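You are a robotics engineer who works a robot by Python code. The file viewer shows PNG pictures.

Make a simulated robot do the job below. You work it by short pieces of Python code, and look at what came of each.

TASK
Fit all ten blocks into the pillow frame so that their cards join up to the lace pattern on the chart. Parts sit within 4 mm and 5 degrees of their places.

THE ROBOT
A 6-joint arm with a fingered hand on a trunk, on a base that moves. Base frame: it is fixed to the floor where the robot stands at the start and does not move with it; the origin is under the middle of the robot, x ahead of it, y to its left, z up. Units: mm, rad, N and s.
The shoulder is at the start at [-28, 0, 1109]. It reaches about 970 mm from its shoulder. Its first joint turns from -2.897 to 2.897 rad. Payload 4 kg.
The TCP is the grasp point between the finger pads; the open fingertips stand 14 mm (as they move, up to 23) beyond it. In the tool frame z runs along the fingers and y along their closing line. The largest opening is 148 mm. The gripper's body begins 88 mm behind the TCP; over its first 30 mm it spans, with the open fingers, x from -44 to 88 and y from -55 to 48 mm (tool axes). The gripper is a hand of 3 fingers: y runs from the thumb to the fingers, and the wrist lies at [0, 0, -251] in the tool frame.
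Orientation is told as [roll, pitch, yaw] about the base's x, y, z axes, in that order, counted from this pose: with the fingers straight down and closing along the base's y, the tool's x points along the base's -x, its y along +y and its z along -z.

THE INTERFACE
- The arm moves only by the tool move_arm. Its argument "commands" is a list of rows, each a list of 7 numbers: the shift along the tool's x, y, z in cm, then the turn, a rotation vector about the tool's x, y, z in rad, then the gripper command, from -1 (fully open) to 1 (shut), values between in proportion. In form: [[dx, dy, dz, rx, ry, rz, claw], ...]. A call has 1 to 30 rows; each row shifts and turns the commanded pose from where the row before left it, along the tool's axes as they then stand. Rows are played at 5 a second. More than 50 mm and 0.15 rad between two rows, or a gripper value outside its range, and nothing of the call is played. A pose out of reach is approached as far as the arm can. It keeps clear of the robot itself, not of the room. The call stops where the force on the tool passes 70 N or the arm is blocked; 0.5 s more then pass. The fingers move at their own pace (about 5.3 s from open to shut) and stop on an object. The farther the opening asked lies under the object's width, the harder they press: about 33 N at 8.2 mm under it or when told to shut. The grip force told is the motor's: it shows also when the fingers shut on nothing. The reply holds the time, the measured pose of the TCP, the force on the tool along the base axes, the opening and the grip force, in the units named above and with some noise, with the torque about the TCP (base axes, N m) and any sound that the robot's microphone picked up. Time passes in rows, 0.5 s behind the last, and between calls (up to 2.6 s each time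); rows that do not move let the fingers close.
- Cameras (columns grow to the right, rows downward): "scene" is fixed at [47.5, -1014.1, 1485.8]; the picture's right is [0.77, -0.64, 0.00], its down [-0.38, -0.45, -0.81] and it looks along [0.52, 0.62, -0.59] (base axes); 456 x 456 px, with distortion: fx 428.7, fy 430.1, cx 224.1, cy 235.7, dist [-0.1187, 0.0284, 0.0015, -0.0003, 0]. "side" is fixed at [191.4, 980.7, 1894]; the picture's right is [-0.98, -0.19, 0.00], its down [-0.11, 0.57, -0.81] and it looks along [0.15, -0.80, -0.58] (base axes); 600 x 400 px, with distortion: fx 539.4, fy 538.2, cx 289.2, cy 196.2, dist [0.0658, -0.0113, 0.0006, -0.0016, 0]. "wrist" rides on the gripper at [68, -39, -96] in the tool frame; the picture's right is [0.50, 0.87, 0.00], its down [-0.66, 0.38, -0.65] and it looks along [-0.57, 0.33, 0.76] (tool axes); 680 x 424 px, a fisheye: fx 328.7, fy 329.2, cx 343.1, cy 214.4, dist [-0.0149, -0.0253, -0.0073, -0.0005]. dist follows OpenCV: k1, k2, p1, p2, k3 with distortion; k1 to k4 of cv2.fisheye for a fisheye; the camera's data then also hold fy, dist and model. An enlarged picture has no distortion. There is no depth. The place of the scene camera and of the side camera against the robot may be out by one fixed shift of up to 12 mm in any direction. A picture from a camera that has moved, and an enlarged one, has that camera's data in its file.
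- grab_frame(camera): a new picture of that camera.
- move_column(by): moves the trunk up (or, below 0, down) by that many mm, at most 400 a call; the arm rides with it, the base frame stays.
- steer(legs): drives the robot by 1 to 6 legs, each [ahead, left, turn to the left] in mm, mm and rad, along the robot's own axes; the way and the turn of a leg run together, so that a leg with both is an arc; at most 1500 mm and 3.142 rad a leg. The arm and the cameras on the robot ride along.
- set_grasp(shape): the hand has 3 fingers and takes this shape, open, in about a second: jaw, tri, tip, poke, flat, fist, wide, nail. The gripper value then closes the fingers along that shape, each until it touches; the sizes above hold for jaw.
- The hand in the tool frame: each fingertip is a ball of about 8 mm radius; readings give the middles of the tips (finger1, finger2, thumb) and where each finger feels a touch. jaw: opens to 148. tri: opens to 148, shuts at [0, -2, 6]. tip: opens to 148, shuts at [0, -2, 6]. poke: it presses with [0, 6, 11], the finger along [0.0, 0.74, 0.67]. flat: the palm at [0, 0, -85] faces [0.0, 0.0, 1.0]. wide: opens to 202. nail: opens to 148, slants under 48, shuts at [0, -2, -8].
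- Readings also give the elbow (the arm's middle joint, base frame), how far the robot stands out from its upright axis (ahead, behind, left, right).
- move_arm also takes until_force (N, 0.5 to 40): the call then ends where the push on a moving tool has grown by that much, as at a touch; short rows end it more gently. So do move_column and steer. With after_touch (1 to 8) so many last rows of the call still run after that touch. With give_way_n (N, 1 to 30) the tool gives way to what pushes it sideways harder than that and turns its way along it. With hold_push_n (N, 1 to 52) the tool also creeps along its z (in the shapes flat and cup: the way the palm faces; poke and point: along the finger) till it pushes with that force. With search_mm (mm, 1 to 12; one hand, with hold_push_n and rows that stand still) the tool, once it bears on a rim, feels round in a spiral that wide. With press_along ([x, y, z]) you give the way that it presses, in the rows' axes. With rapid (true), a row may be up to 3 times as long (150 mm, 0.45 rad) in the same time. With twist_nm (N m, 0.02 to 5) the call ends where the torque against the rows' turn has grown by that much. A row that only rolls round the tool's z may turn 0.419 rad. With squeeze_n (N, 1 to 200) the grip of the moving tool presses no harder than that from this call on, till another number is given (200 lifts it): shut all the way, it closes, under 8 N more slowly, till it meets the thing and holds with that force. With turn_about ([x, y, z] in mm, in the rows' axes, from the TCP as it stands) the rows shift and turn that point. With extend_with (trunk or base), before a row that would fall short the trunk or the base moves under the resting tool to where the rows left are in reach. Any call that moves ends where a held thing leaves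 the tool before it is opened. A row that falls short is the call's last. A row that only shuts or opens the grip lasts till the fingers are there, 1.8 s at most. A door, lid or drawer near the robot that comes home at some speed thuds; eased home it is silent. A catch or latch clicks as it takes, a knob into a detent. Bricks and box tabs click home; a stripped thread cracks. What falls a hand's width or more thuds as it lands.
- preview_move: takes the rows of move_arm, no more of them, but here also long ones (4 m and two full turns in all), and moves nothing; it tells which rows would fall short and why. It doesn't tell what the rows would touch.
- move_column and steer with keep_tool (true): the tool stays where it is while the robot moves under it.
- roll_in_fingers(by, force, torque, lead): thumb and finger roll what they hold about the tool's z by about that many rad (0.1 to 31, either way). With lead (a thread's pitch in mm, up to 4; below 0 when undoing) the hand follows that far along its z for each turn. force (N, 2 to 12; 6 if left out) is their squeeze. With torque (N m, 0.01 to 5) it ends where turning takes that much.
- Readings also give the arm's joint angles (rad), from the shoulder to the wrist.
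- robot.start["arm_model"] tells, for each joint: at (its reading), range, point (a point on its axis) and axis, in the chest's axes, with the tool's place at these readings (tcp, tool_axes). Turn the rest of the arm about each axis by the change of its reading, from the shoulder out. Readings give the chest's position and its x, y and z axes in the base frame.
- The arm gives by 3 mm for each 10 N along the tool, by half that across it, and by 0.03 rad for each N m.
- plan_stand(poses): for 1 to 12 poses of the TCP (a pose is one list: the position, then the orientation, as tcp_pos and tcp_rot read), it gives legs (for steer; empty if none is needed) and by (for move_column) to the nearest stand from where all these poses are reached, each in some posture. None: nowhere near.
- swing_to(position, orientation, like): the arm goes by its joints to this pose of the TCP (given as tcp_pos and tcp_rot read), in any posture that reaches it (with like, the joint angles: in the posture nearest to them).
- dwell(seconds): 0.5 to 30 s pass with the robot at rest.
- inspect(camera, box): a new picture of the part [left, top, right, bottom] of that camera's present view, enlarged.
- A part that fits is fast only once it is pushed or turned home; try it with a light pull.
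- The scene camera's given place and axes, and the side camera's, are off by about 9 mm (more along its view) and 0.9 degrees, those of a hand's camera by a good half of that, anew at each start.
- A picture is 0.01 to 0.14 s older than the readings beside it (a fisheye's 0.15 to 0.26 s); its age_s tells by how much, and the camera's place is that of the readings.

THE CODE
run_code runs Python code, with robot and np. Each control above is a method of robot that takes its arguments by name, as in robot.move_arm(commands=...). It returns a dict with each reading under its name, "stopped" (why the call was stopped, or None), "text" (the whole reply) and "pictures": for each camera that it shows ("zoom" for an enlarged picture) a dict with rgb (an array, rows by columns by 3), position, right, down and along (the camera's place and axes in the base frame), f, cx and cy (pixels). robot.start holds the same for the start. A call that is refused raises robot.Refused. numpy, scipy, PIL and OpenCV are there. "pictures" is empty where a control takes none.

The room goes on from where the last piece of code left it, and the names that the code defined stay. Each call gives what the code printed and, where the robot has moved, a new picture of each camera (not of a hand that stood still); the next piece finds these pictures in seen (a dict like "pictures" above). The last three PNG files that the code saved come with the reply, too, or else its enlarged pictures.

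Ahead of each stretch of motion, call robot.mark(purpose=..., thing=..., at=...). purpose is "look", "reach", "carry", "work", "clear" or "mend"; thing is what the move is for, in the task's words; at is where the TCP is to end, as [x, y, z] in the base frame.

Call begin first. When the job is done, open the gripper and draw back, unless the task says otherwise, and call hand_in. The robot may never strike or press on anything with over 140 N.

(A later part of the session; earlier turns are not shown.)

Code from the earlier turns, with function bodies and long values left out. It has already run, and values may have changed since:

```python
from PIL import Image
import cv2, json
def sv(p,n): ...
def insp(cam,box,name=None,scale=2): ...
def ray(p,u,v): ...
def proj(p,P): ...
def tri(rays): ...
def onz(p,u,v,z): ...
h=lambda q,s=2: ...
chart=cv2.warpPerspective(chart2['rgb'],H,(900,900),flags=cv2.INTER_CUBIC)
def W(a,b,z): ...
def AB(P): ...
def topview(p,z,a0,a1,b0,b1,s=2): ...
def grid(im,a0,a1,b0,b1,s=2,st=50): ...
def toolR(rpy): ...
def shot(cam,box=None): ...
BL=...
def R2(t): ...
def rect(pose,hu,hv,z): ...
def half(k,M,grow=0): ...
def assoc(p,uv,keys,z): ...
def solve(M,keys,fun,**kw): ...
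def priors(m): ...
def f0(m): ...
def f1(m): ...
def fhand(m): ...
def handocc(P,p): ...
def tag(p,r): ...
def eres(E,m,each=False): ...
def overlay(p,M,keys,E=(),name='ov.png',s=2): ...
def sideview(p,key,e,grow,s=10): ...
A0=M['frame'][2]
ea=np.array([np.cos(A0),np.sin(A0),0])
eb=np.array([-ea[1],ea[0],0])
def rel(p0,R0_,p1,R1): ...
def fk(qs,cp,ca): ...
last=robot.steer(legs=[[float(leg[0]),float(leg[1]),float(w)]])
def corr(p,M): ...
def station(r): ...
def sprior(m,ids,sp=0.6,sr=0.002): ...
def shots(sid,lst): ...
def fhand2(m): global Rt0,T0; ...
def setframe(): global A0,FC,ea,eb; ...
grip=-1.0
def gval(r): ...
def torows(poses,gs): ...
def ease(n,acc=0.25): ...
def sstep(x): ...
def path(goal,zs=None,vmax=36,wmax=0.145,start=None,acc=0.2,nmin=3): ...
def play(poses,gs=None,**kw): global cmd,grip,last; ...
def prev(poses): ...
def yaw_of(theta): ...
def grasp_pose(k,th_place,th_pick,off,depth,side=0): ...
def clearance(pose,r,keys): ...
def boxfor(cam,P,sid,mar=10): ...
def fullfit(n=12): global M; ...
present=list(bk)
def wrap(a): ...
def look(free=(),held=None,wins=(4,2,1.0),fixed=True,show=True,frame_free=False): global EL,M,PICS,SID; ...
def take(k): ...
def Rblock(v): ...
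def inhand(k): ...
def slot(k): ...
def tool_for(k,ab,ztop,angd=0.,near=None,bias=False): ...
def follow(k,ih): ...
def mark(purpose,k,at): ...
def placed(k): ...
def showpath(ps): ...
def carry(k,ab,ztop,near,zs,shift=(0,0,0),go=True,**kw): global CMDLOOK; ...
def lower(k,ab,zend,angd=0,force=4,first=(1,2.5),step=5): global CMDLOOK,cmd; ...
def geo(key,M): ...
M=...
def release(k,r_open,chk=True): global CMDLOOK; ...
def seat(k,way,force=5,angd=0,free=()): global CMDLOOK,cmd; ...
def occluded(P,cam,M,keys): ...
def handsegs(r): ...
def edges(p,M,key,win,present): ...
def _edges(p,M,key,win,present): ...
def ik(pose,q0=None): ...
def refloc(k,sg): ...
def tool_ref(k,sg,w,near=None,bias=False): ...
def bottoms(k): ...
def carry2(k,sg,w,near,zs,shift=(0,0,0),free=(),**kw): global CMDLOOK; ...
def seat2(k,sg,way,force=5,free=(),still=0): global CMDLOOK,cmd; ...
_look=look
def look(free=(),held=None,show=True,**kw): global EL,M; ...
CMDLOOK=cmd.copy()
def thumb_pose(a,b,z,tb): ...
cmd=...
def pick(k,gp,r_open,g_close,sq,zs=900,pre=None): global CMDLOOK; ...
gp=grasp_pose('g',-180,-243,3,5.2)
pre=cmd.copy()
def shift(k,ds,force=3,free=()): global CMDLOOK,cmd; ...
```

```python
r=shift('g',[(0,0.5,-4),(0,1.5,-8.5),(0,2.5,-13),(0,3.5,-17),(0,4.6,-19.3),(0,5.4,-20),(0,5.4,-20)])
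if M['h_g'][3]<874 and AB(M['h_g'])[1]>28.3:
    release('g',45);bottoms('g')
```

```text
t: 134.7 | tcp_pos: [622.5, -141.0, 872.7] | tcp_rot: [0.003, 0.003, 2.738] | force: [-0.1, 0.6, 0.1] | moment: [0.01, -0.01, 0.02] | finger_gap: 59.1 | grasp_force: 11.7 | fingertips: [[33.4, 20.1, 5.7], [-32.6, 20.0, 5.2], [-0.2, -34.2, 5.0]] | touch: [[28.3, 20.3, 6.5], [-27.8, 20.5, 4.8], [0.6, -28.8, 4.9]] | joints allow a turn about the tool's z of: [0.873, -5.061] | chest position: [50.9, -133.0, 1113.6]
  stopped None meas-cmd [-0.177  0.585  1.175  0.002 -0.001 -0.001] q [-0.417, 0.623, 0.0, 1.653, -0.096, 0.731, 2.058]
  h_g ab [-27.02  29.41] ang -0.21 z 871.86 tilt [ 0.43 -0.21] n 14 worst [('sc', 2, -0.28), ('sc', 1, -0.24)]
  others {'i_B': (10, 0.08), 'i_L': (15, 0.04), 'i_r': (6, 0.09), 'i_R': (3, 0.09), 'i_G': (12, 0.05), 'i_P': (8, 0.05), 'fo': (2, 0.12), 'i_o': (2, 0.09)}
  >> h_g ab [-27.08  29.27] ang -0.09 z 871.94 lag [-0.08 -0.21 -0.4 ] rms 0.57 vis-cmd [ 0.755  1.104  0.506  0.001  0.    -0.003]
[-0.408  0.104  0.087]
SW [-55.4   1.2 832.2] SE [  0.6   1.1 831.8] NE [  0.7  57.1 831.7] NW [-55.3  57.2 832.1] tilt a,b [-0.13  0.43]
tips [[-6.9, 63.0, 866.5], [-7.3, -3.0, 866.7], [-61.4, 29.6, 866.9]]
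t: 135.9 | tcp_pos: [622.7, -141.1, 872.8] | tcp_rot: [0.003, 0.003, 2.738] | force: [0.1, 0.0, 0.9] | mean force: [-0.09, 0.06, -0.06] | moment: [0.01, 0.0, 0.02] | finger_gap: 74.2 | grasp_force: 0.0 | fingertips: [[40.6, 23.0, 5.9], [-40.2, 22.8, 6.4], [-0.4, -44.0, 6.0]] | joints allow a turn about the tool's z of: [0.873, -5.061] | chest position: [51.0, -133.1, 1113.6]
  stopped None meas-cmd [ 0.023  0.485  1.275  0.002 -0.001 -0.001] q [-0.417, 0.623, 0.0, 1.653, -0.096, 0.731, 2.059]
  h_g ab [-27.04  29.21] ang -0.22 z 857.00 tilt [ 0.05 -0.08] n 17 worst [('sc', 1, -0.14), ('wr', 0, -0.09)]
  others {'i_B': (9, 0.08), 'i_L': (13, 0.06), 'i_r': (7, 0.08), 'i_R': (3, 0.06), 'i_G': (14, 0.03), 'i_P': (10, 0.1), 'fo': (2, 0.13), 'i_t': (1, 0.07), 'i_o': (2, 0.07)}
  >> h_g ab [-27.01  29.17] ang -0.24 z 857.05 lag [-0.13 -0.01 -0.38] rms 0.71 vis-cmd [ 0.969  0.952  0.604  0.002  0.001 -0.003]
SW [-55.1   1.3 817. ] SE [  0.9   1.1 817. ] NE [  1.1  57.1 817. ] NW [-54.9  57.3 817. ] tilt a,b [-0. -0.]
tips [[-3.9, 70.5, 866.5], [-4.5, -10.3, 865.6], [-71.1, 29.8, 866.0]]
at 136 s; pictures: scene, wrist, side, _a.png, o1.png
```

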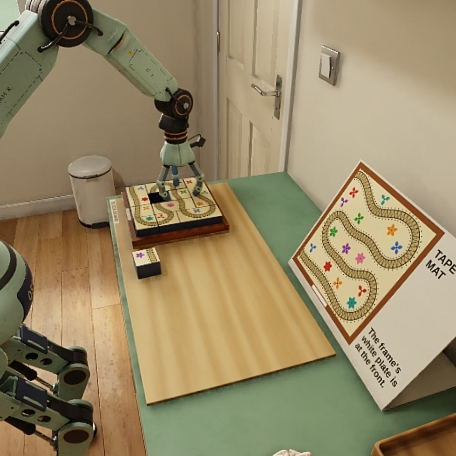

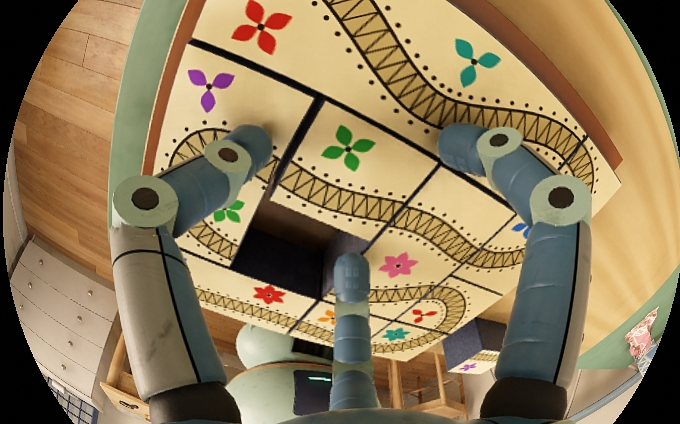

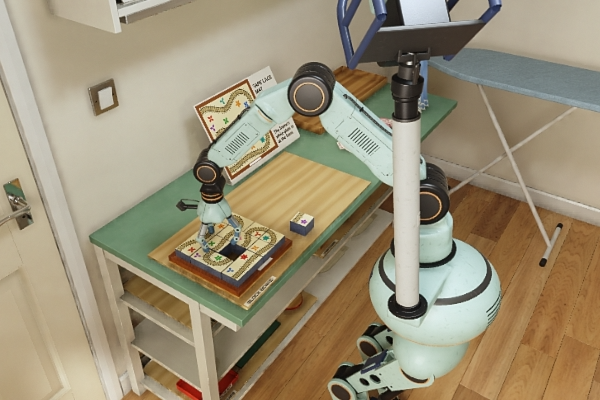

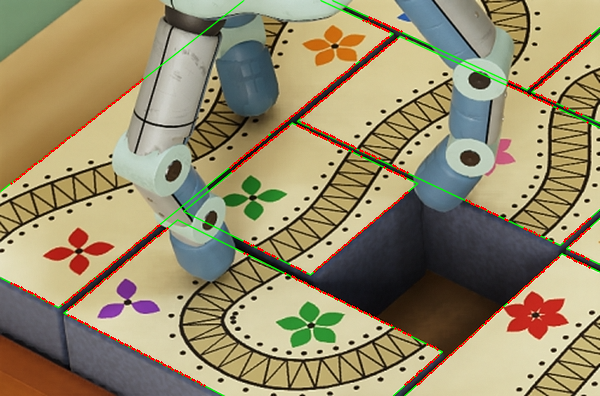

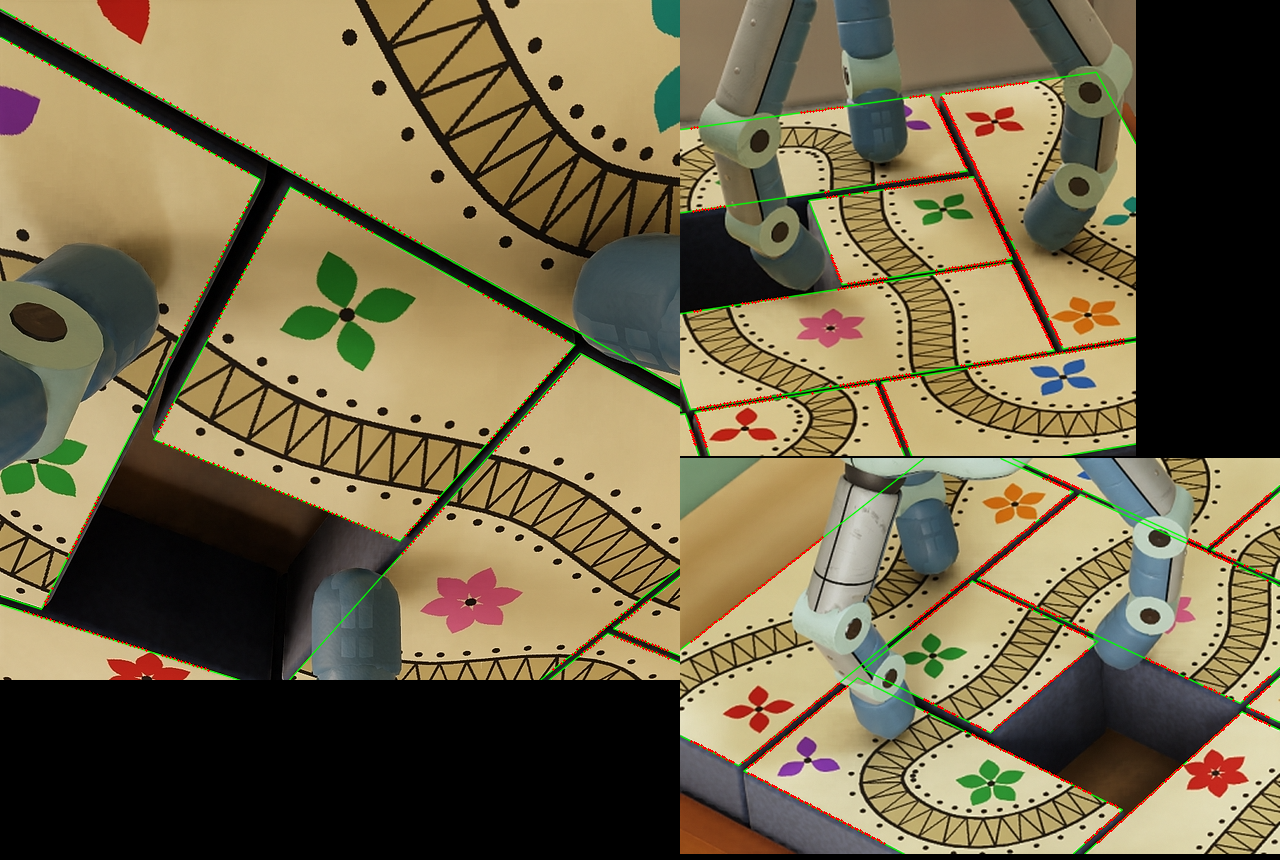

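```python
gp=grasp_pose('p',0,-177,3,5.4);gp[:2]-=[1.6,0.7];print(clearance(gp,47,present))
pick('p',gp,47,gval(30),12,zs=902)
```

```text
[[(3.7, 'b_p'), (105.5, 'frame')], [(6.2, 'b_p'), (111.1, 'frame')], [(7.1, 'b_p'), (37.7, 'frame')]]
13 rows: every row is in reach
t: 138.9 | tcp_pos: [404.1, -315.2, 850.4] | tcp_rot: [-0.001, 0.001, 2.797] | force: [-0.6, 0.5, -0.6] | moment: [-0.01, -0.01, 0.0] | finger_gap: 77.3 | grasp_force: 0.1 | fingertips: [[41.4, 23.7, 5.7], [-40.2, 22.8, 6.4], [0.3, -47.2, 5.9]] | joints allow a turn about the tool's z of: [1.571, -4.363] | chest position: [51.1, -133.1, 1113.6]
  stopped None meas-cmd [ 1.825 -0.878  0.673 -0.001  0.001  0.005] q [0.08, 0.372, 0.0, 2.293, 0.042, 0.33, 1.393]
edges 22 rms 0.42 vis-cmd [ 2.191 -0.31   1.556  0.    -0.     0.005]
  b_p ab [ 214.99 -105.02] ang -177.02  n 16 worst [('si', 0, -0.12), ('si', 3, -0.1)]
  others {'i_t': (4, 0.01), 'fo': (2, 0.09)}
[[(6.0, 'b_p'), (104.9, 'frame')], [(3.9, 'b_p'), (110.6, 'frame')], [(7.6, 'b_p'), (37.5, 'frame')]]
t: 140.2 | tcp_pos: [404.1, -315.3, 850.6] | tcp_rot: [-0.001, 0.003, 2.797] | force: [0.5, 0.2, 0.1] | mean force: [0.18, 0.13, 0.16] | moment: [0.03, 0.01, 0.01] | finger_gap: 59.3 | grasp_force: 11.9 | fingertips: [[33.4, 18.9, 6.2], [-32.8, 17.4, 5.6], [0.5, -35.3, 5.8]] | touch: [[28.2, 18.9, 5.0], [-27.8, 18.2, 5.2], [-0.5, -29.9, 4.9]] | joints allow a turn about the tool's z of: [1.571, -4.363] | chest position: [51.0, -133.1, 1113.6]
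  stopped None meas-cmd [ 1.825 -0.978  0.873 -0.001  0.003  0.005] q [0.08, 0.37, 0.0, 2.293, 0.042, 0.328, 1.395]
  h_p ab [ 217.15 -103.95] ang -175.96 z 850.05 tilt [ 0.03 -0.42] n 12 worst [('wr', 3, 0.4), ('wr', 0, -0.22)]
  others {'i_t': (4, 0.05), 'fo': (2, 0.07)}
  >> h_p ab [ 217.2  -104.02] ang -176.22 z 850.01 lag [-0.06 -0.01  0.44] rms 3.14 vis-cmd [ 0.118 -2.994 -0.895 -0.071  0.    -0.054]
(array([ 0.72 , -4.807, -0.84 ]), array([[-0.068, -0.998, -0.001],
       [-0.995,  0.068, -0.067],
       [ 0.067, -0.003, -0.998]]))
SW [243.1 -74.2 809.9] SE [187.2 -77.9 810.2] NE [ 190.9 -133.8  810.1] NW [ 246.8 -130.1  809.9] tilt a,b [0.07 0.24]
tips [[240.4, -71.4, 841.3], [238.8, -137.6, 842.0], [186.3, -104.2, 845.6]]
at 140 s; pictures: scene, wrist, side, _a.png, o1.png
```

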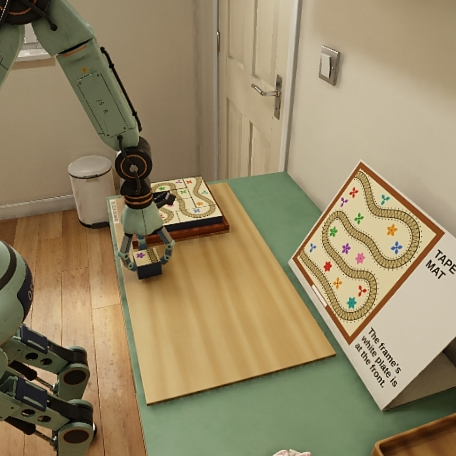

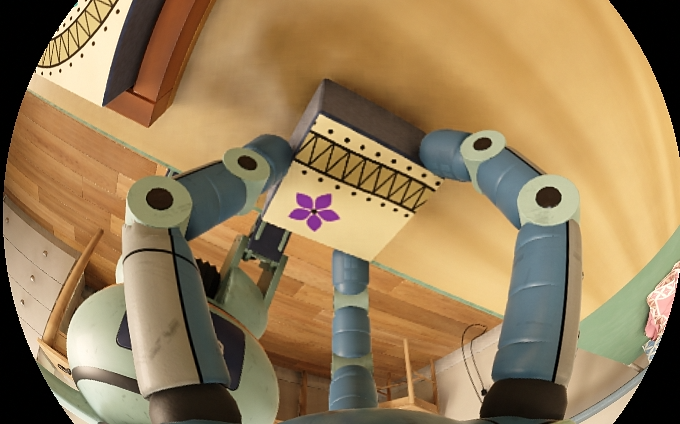

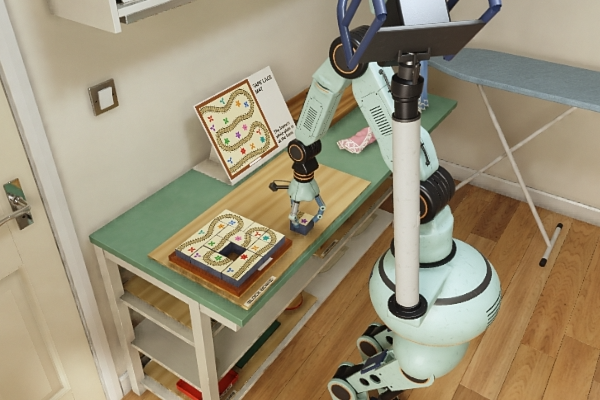

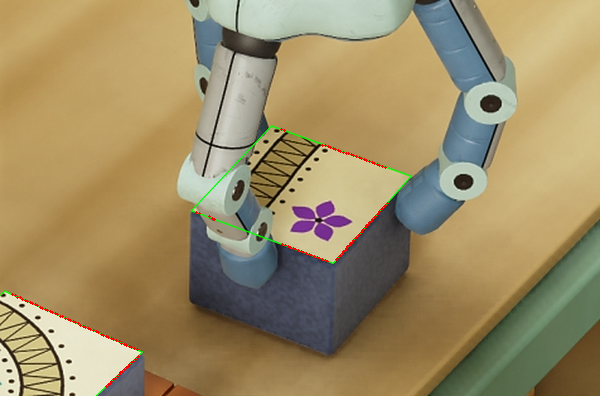

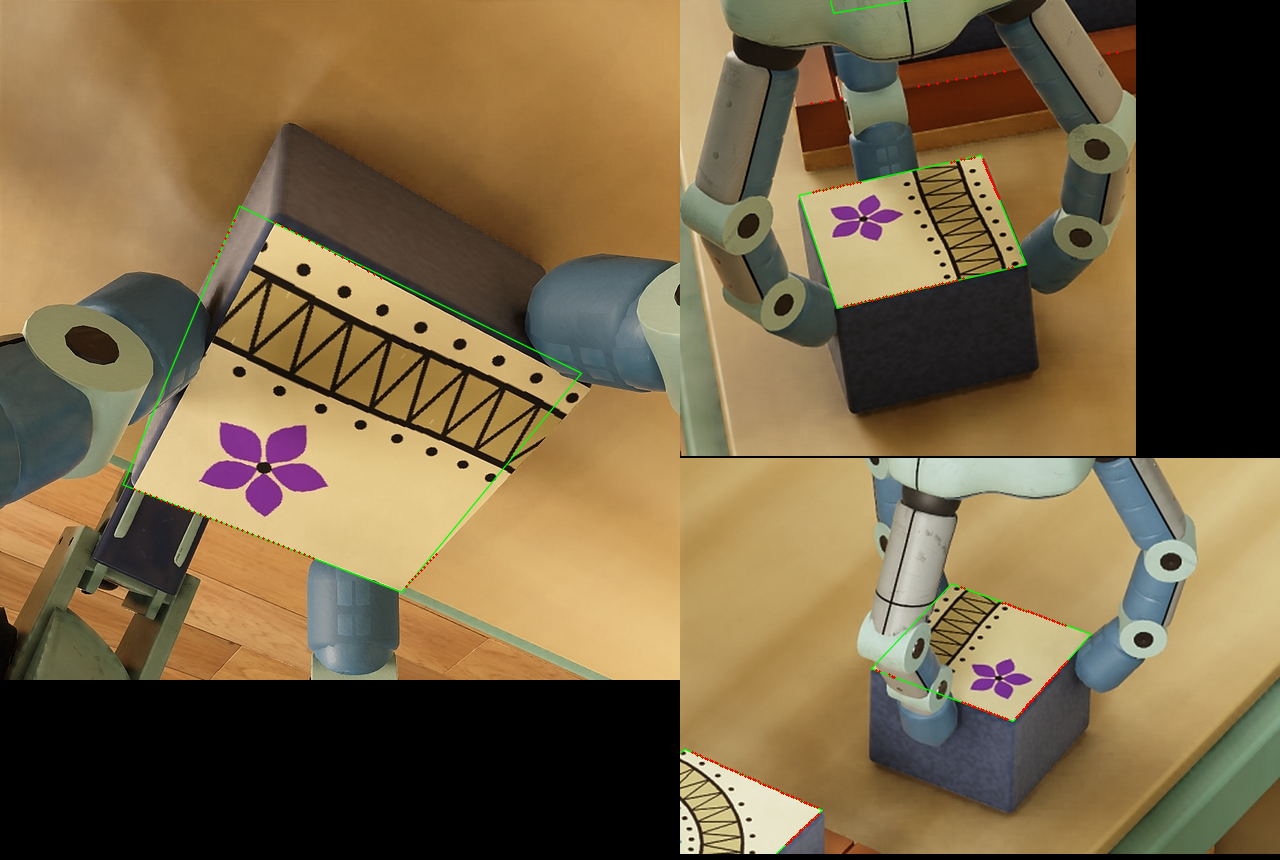

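```python
look(held='h_p',wins=(2.5,1.5,0.8),show=False);CMDLOOK=cmd.copy();ih=inhand('p');print(ih)
if abs(ih[1][2,0])<0.02 and abs(ih[1][2,1])<0.02 and abs(ih[1][0,0])<0.03:
    carry2('p',(0,0),(-28.3,-27.7,861.5,0,0),0,920,shift=(0,1.5,0),vmax=44,wmax=0.148,acc=0.16,free=['i_P','i_G','i_g','i_R'])
```

```text
h_p ab [ 217.23 -104.06] ang -176.4 z 850.02 tilt [ 0.18 -0.17] n 12 worst [('si', 3, -0.09), ('sc', 3, -0.06)]
  others {'i_t': (4, 0.01), 'fo': (2, 0.08)}
  >> h_p ab [ 217.22 -104.05] ang -176.37 z 850.01 lag [-0.05 -0.08 -0.12] rms 0.33 vis-cmd [ 2.428 -0.344  0.575 -0.001  0.001  0.005]
(array([-0.307, -1.39 ,  0.293]), array([[-0.007, -1.   ,  0.   ],
       [-1.   ,  0.007,  0.003],
       [-0.003, -0.   , -1.   ]]))
28 rows: every row is in reach
t: 145.9 | tcp_pos: [571.2, -116.9, 902.6] | tcp_rot: [0.01, 0.0, -0.408] | force: [0.2, -0.6, -1.1] | moment: [0.03, 0.05, 0.0] | finger_gap: 59.2 | grasp_force: 12.3 | fingertips: [[33.6, 20.3, 6.0], [-32.7, 19.7, 6.0], [-0.3, -34.5, 4.7]] | touch: [[28.0, 20.0, 5.5], [-27.9, 19.8, 6.7], [-0.3, -28.4, 4.6]] | joints allow a turn about the tool's z of: [4.014, -1.92] | chest position: [51.1, -133.0, 1113.6]
  stopped None meas-cmd [ 0.98   0.825  0.807  0.007 -0.    -0.   ] q [-0.466, 0.471, 0.0, 1.85, -0.093, 0.688, -1.031]
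  i_P ab [29.24  0.21] ang 0.09  n 11 worst [('sc', 1, -0.3), ('sc', 0, 0.2)]
  i_G ab [-85.24  -0.08] ang 0.15  n 10 worst [('sc', 3, 0.41), ('si', 1, 0.2)]
  i_g ab [-27.18  29.23] ang -0.19  n 7 worst [('sc', 3, 0.21), ('si', 3, -0.21)]
  i_R ab [-55.97 -85.48] ang 0.06  n 16 worst [('sc', 1, -0.23), ('sc', 3, 0.23)]
  h_p ab [-30.29 -27.46] ang 1.32 z 903.15 tilt [ 3.89 -1.77] n 10 worst [('si', 2, -0.98), ('sc', 2, -0.75)]
  others {'i_L': (10, 0.05), 'i_o': (14, 0.08), 'i_B': (8, 0.08), 'i_r': (12, 0.11), 'i_t': (10, 0.07), 'fo': (7, 0.09)}
  >> h_p ab [-28.14 -27.97] ang 0.03 z 902.35 lag [ 0.15 -0.02  1.79] rms 0.6 vis-cmd [0.313 0.739 0.763 0.002 0.003 0.   ]
[-0.228 -0.018  0.208]
SW [-56.3 -56.  862.5] SE [ -0.3 -56.  862.3] NE [ -0.3  -0.  862.2] NW [-56.3  -0.  862.4] tilt a,b [-0.08  0.21]
tips [[-48.7, -61.7, 896.8], [-47.7, 4.6, 896.6], [6.3, -28.1, 897.7]]
at 146 s; pictures: scene, wrist, side, _a.png, o1.png
```

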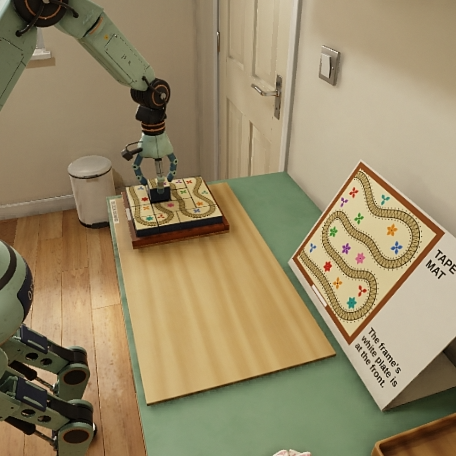

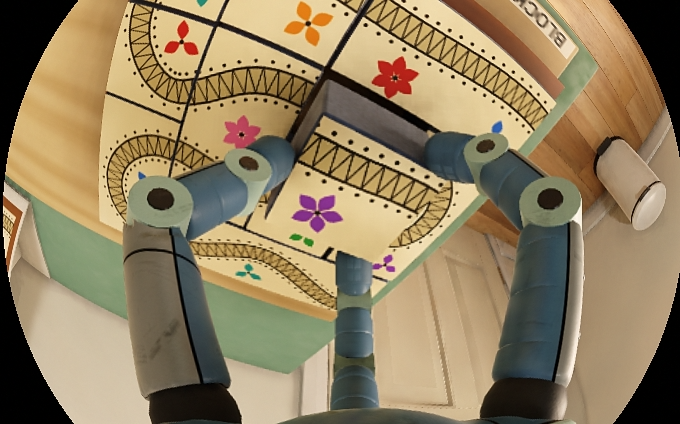

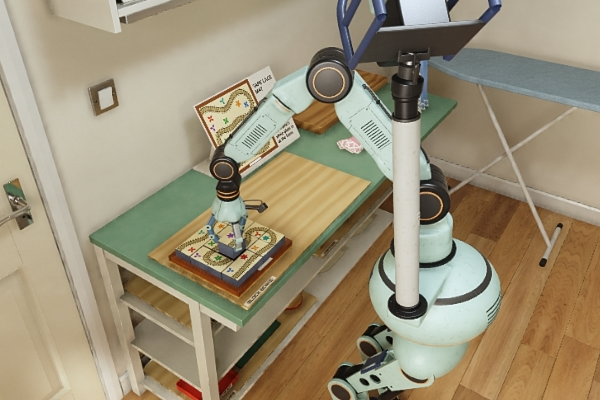

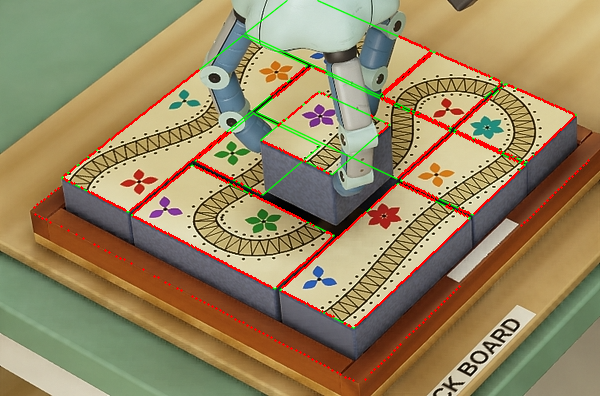

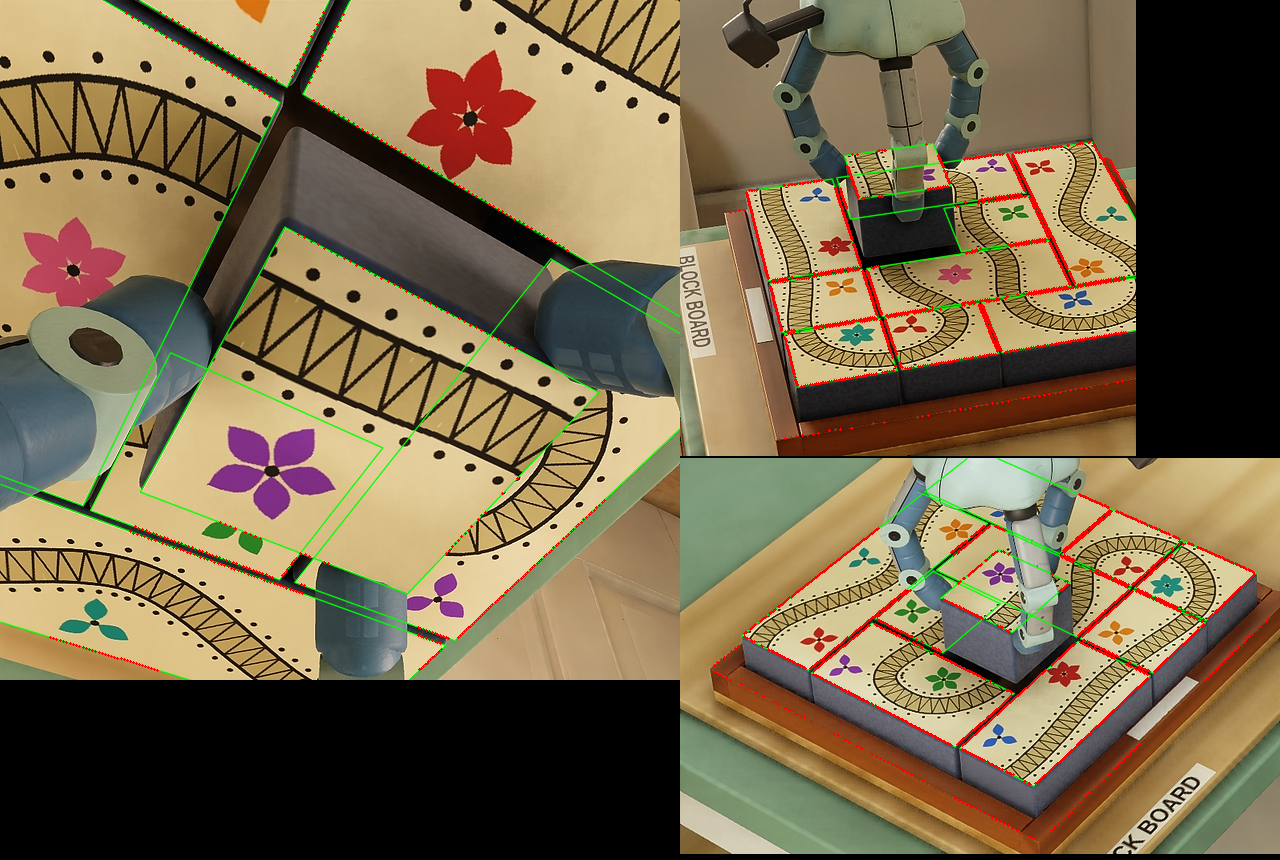

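```python
look(held='h_p',wins=(1.5,0.8),show=False);CMDLOOK=cmd.copy();bottoms('p')
v=M['h_p'];c=AB(v[[0,1,3]]+Rblock(v)@refloc('p',(0,0)));d=np.array([-28.0,-28.1])-c;print(d)
_look.__defaults__=((),None,(2.5,1.5,0.8),True,True,False)
if np.abs(d).max()<0.7:
    r=shift('p',[(d[0],d[1],z) for z in (-2.5,-5,-7.5,-9.5,-9.5)])
```

```text
h_p ab [-28.75 -27.72] ang -0.15 z 902.81 tilt [1.69 0.66] n 11 worst [('si', 0, 0.89), ('si', 1, 0.68)]
  others {'i_L': (5, 0.05), 'i_o': (12, 0.09), 'i_R': (14, 0.07), 'i_G': (8, 0.1), 'i_P': (9, 0.02), 'i_g': (6, 0.09), 'i_B': (5, 0.12), 'i_r': (8, 0.15), 'i_t': (4, 0.07), 'fo': (1, 0.08)}
  >> h_p ab [-28.03 -27.85] ang -0.01 z 902.21 lag [0.15 0.15 1.86] rms 0.94 vis-cmd [0.32  0.567 0.692 0.002 0.003 0.   ]
SW [-56.1 -55.8 862.3] SE [ -0.1 -55.8 862.1] NE [ -0.1   0.2 862.1] NW [-56.1   0.2 862.3] tilt a,b [0.01 0.15]
tips [[-48.6, -61.6, 896.7], [-47.5, 4.7, 896.5], [6.5, -28.1, 897.6]]
[ 0.138 -0.261]
t: 147.1 | tcp_pos: [570.5, -118.0, 893.0] | tcp_rot: [0.009, 0.0, -0.409] | force: [-0.5, -0.6, -0.7] | moment: [0.02, 0.0, 0.02] | finger_gap: 59.4 | grasp_force: 12.0 | fingertips: [[33.6, 20.3, 6.0], [-32.7, 19.7, 6.0], [-0.8, -34.5, 5.1]] | touch: [[27.6, 19.8, 5.3], [-28.0, 20.5, 6.4], [0.2, -29.4, 4.9]] | joints allow a turn about the tool's z of: [4.014, -1.92] | chest position: [51.1, -133.1, 1113.6]
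  stopped None meas-cmd [ 0.573 -0.25   0.707  0.006 -0.    -0.001] q [-0.464, 0.49, 0.0, 1.854, -0.094, 0.665, -1.03]
  h_p ab [-27.22 -27.49] ang -0.71 z 892.49 tilt [-0.19  0.55] n 11 worst [('sc', 0, 0.41), ('sc', 2, -0.39)]
  others {'i_L': (3, 0.07), 'i_o': (12, 0.09), 'i_R': (14, 0.06), 'i_G': (10, 0.13), 'i_P': (9, 0.03), 'i_g': (6, 0.12), 'i_B': (4, 0.08), 'i_r': (8, 0.05), 'i_t': (4, 0.08), 'fo': (1, 0.11)}
  >> h_p ab [-26.91 -27.82] ang -0.44 z 892.27 lag [ 0.02 -0.01  1.43] rms 0.74 vis-cmd [ 0.819  0.572  0.059  0.004  0.001 -0.002]
[-0.117 -1.148  0.075]
SW [-54.5 -55.7 851.9] SE [  1.5 -56.1 852.7] NE [  1.9  -0.1 852.7] NW [-54.1   0.3 851.8] tilt a,b [-0.09 -0.89]
tips [[-48.7, -61.3, 886.5], [-47.5, 4.9, 886.4], [6.4, -27.4, 887.0]]
at 147 s; pictures: scene, wrist, side, _a.png, o1.png
```

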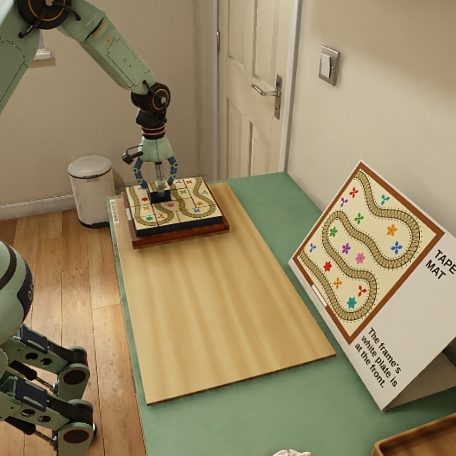

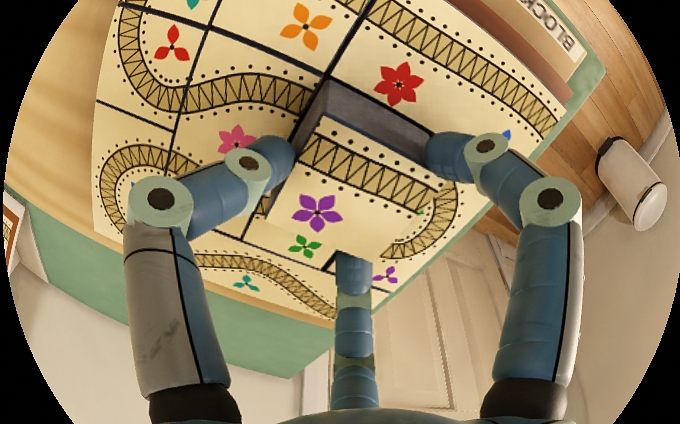

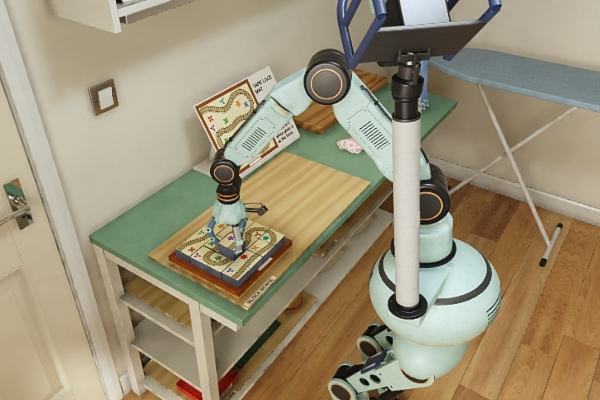

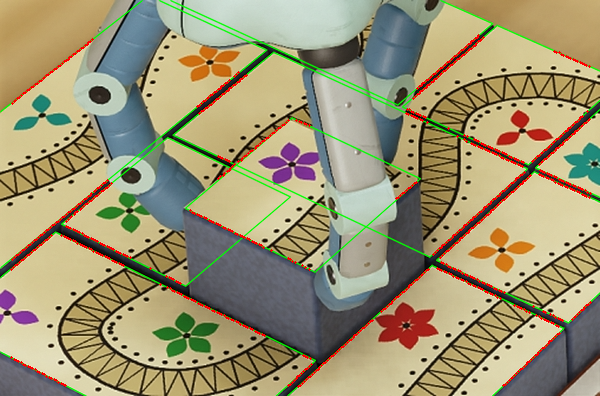

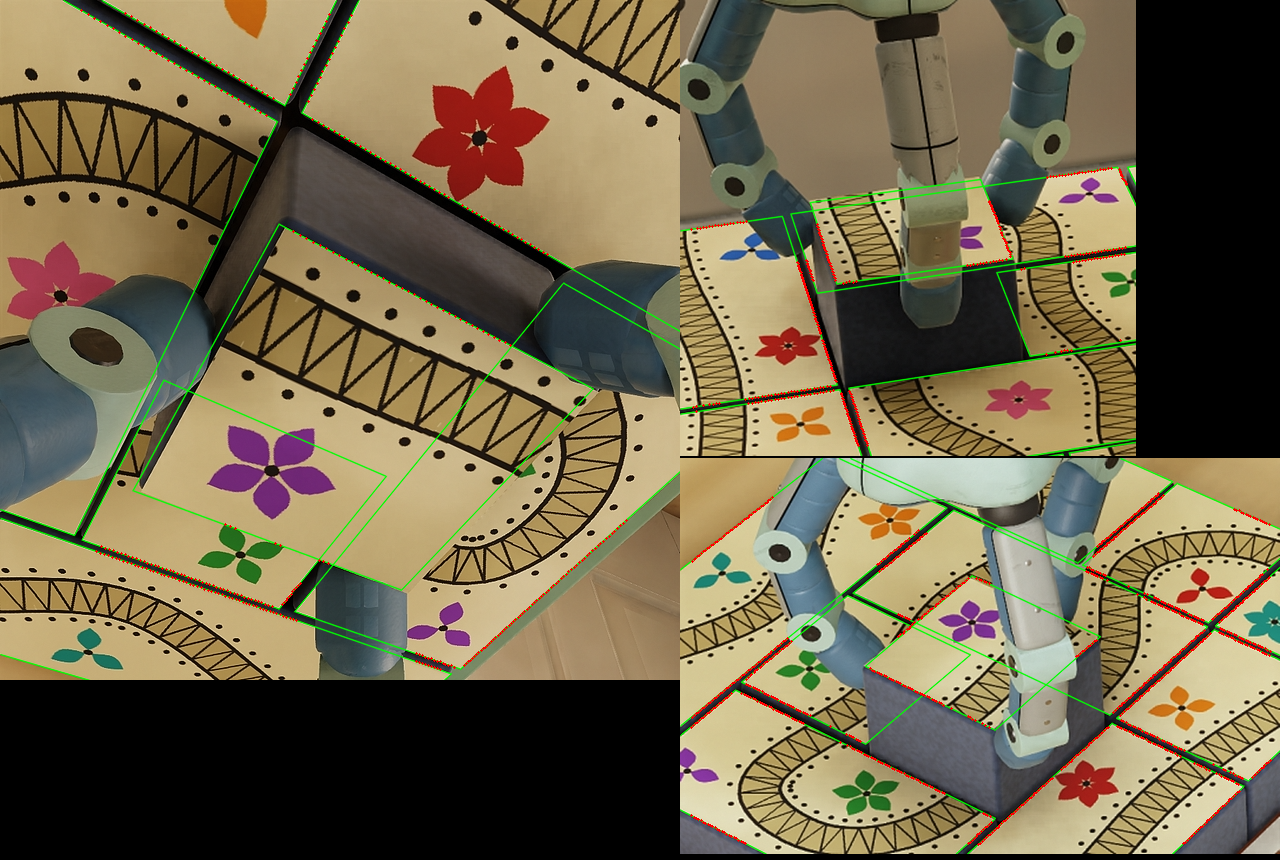

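```python
s_=M['s_%d'%SID];Rt=toolR(s_[3:]);P=s_[:3]+Rt@np.array([-0.23,-0.02,0.2]);M['h_p']=np.array([P[0],P[1],A0,P[2],0,0])
r=shift('p',[(0,-0.2,z) for z in (-4,-8.5,-13,-17,-19.5,-20,-20)])
```

```text
t: 148.7 | tcp_pos: [570.4, -116.7, 874.8] | tcp_rot: [0.009, 0.0, -0.409] | force: [0.2, -0.2, -0.4] | moment: [0.02, 0.01, 0.0] | finger_gap: 59.4 | grasp_force: 12.2 | fingertips: [[33.6, 20.3, 6.0], [-32.7, 19.7, 6.0], [-0.8, -34.5, 5.1]] | touch: [[28.3, 19.7, 5.2], [-28.2, 19.4, 5.8], [0.3, -28.9, 4.6]] | joints allow a turn about the tool's z of: [4.014, -1.92] | chest position: [51.0, -133.1, 1113.6]
  stopped None meas-cmd [ 0.658  0.972  2.507  0.006 -0.    -0.001] q [-0.463, 0.527, 0.0, 1.859, -0.099, 0.623, -1.025]
  h_p ab [-28.45 -28.42] ang -0.18 z 872.64 tilt [ 0.28 -0.05] n 12 worst [('si', 2, -0.1), ('si', 0, 0.08)]
  others {'i_L': (3, 0.07), 'i_o': (13, 0.08), 'i_R': (13, 0.03), 'i_G': (8, 0.09), 'i_P': (11, 0.05), 'i_g': (7, 0.11), 'i_B': (6, 0.08), 'i_r': (9, 0.07), 'i_t': (5, 0.07), 'fo': (2, 0.12)}
  >> h_p ab [-28.47 -28.44] ang -0.14 z 872.66 lag [ 0.07 -0.05 -0.08] rms 0.61 vis-cmd [ 0.496  1.172  0.631  0.004  0.001 -0.002]
[-0.213 -0.016  0.262]
SW [-56.8 -56.4 832.8] SE [ -0.8 -56.5 832.5] NE [ -0.6  -0.5 832.5] NW [-56.6  -0.4 832.8] tilt a,b [-0.02  0.33]
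tips [[-49.1, -62.1, 867.1], [-47.9, 4.2, 867.0], [6.0, -28.2, 867.6]]
at 149 s; pictures: scene, wrist, side, _a.png, o1.png
```

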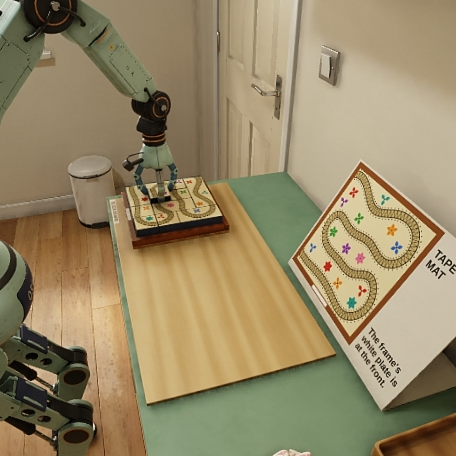

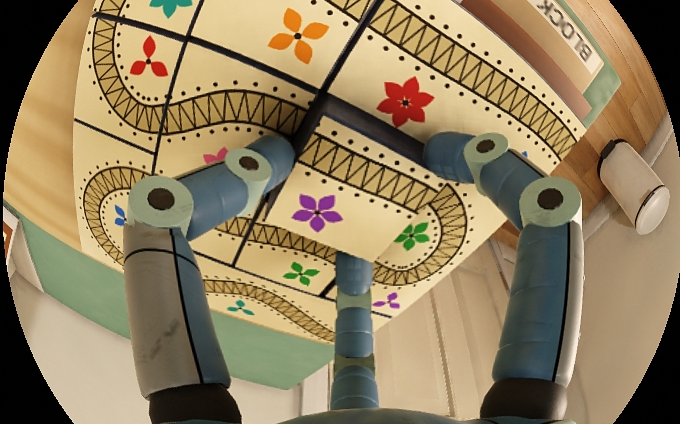

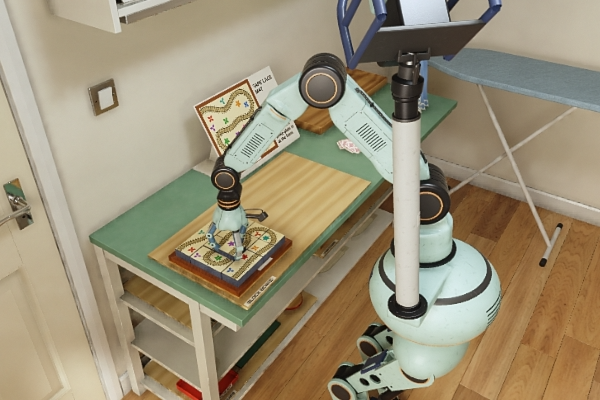

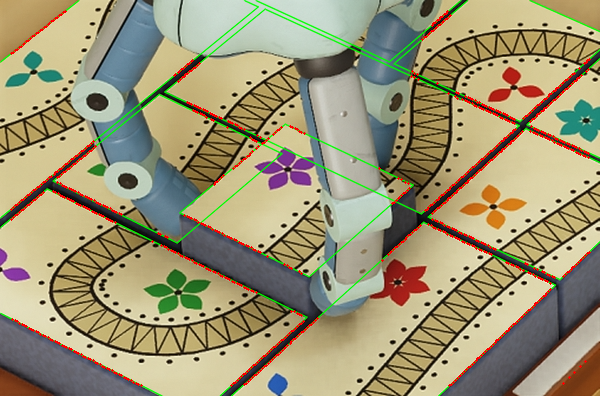

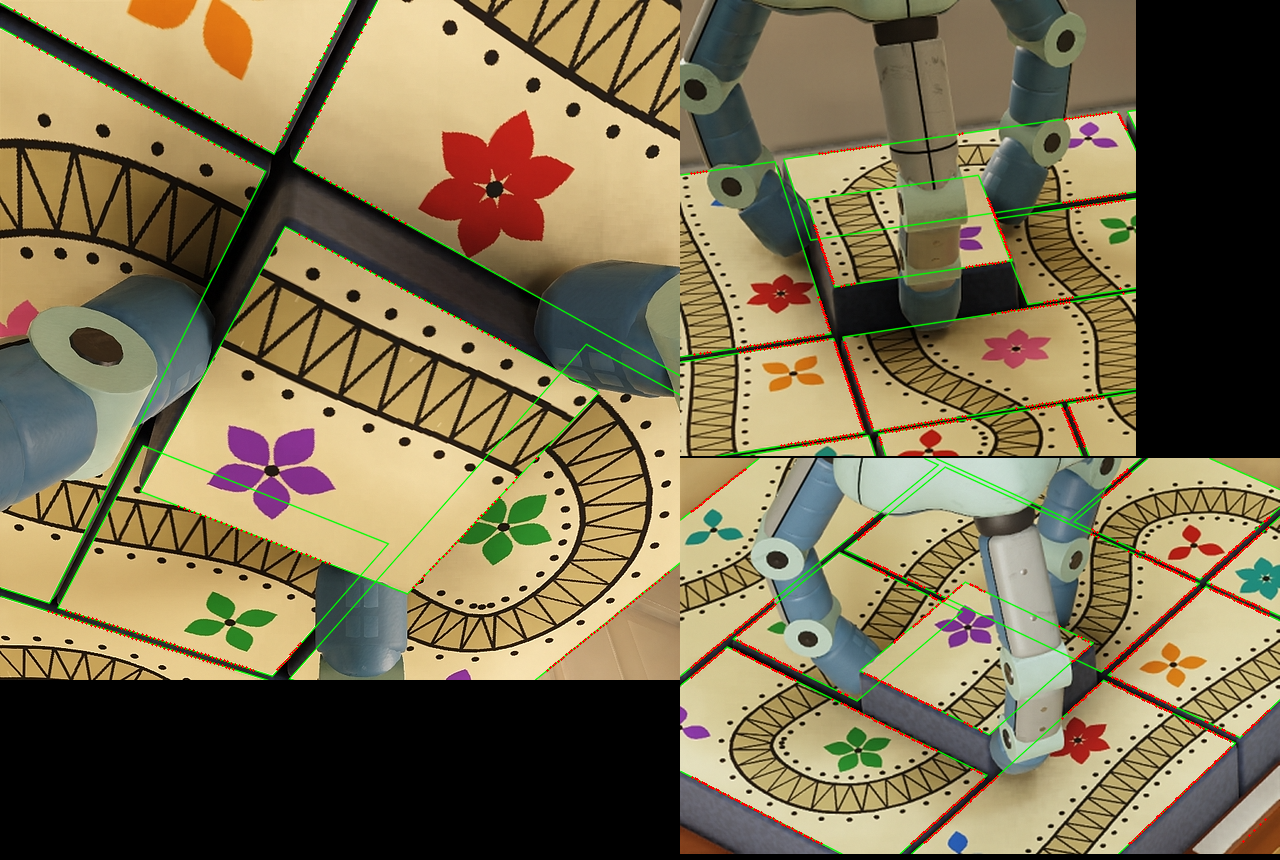

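```python
release('p',45);bottoms('p')
if abs(M['h_p'][3]-857)<0.7:
    goal=np.r_[W(90,-110,1040),0,0,cmd[5]]
    u=ease(12,0.35);ps=[]
    for t in u:
        p_=cmd+(goal-cmd)*t**2;p_[2]=cmd[2]+(goal[2]-cmd[2])*(1-(1-t)**1.5);ps.append(p_)
    prev(ps);mark('clear','the filled pillow frame',goal)
    play(ps+ps[-1:],[grip]+[-1.0]*12)
    sid=station(last);ik_=['i_'+k for k in BL];allP=np.vstack([geo('fo',M)]+[geo(k,M) for k in ik_])
    fin=shots(sid,[boxfor('scene',allP,sid,4),boxfor('side',allP,sid,4),boxfor('wrist',allP,sid,4)])
    m=dict(M)
    for k in BL: m['h_'+k]=np.r_[M['i_'+k],857,0,0]
    hk=['h_'+k for k in BL]
    Ef=[x for p in fin[:2] for k in hk+['fo'] for x in edges(p,m,k,1.0,hk)]
    m,s=solve(m,hk+['frame'],lambda m:np.concatenate([eres(Ef,m)]+[m[k][4:]/0.02 for k in hk]),loss='soft_l1',max_nfev=20)
    for k in BL: v=m['h_'+k];print(k,'off',(AB(v)-slot(k)).round(1),'ang %.2f z %.1f'%(np.degrees(wrap(v[2]-A0)),v[3]),'tilt',np.degrees(v[4:]).round(1))
    print('frame',AB(m['frame']),np.degrees(m['frame'][2]-A0))
    tv=topview(corr(fin[1],M),857,-127.5,127.5,-127.5,127.5,s=2.5)
    Image.fromarray(np.hstack([tv,cv2.resize(chart,tv.shape[1::-1],interpolation=cv2.INTER_AREA)])).save('final.png');sv(fin[2],'finalw.png')
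```

```text
t: 149.8 | tcp_pos: [570.4, -116.7, 875.0] | tcp_rot: [0.009, 0.0, -0.409] | force: [-0.3, -0.2, 0.4] | mean force: [-0.36, 0.14, -0.44] | moment: [0.02, -0.01, -0.02] | finger_gap: 74.6 | grasp_force: 0.1 | fingertips: [[39.0, 22.7, 6.0], [-39.1, 23.5, 6.4], [0.5, -44.6, 4.6]] | joints allow a turn about the tool's z of: [4.014, -1.92] | chest position: [51.0, -133.1, 1113.6]
  stopped None meas-cmd [ 0.658  0.972  2.707  0.006 -0.    -0.001] q [-0.463, 0.525, 0.0, 1.859, -0.099, 0.623, -1.025]
  h_p ab [-28.39 -27.56] ang -0.68 z 857.05 tilt [-0.06  0.15] n 17 worst [('si', 0, 0.13), ('wr', 3, -0.1)]
  others {'i_L': (3, 0.08), 'i_o': (13, 0.07), 'i_R': (12, 0.05), 'i_G': (10, 0.11), 'i_P': (15, 0.08), 'i_g': (11, 0.07), 'i_B': (5, 0.13), 'i_r': (8, 0.09), 'i_t': (6, 0.08), 'fo': (2, 0.1)}
  >> h_p ab [-28.39 -27.58] ang -0.67 z 857.07 lag [ 0.17  0.01 -0.26] rms 0.82 vis-cmd [ 0.444  1.175  0.963  0.003  0.    -0.002]
SW [-56.7 -55.3 817.1] SE [ -0.7 -55.9 817.1] NE [ -0.    0.1 817.1] NW [-56.    0.7 817.1] tilt a,b [ 0.   -0.04]
tips [[-51.6, -67.5, 867.4], [-51.7, 10.6, 867.0], [16.1, -29.6, 868.4]]
12 rows: every row is in reach
t: 152.5 | tcp_pos: [449.8, -192.1, 1040.6] | tcp_rot: [0.003, -0.002, -0.403] | force: [0.7, 0.5, 0.8] | moment: [0.01, -0.03, -0.02] | finger_gap: 147.8 | grasp_force: 0.0 | fingertips: [[70.4, 40.4, 4.1], [-71.5, 41.0, 6.2], [0.4, -82.5, 6.1]] | joints allow a turn about the tool's z of: [4.189, -1.745] | chest position: [50.9, -133.1, 1113.6]
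  stopped None meas-cmd [ 0.716  1.714  0.6    0.003 -0.002  0.005] q [-0.298, -0.028, 0.0, 2.131, -0.054, 0.895, -1.241]
L off [0.5 0.4] ang 0.04 z 857.4 tilt [-0.1 -0.2]
B off [0.4 0.6] ang 0.05 z 857.2 tilt [-0. -0.]
G off [-0.5 -0.3] ang -0.12 z 857.3 tilt [ 0.  -0.1]
g off [1.1 0.7] ang -0.26 z 857.3 tilt [-0.2 -0.1]
P off [ 0.9 -0. ] ang -0.07 z 857.3 tilt [-0.2 -0. ]
p off [-0.1  0.6] ang -0.73 z 857.2 tilt [-0.2 -0.2]
r off [0.5 1. ] ang 0.02 z 857.2 tilt [-0.1 -0.1]
R off [ 0.6 -0.6] ang 0.04 z 857.3 tilt [-0.1 -0.1]
o off [ 0.9 -0.3] ang -0.03 z 857.2 tilt [-0.3 -0.1]
t off [0.5 0.7] ang -0.02 z 857.2 tilt [-0.1 -0.1]
frame [ 0.083 -0.049] 0.0034604668519220535
at 153 s; pictures: scene, wrist, side, o1.png, final.png, finalw.png
```

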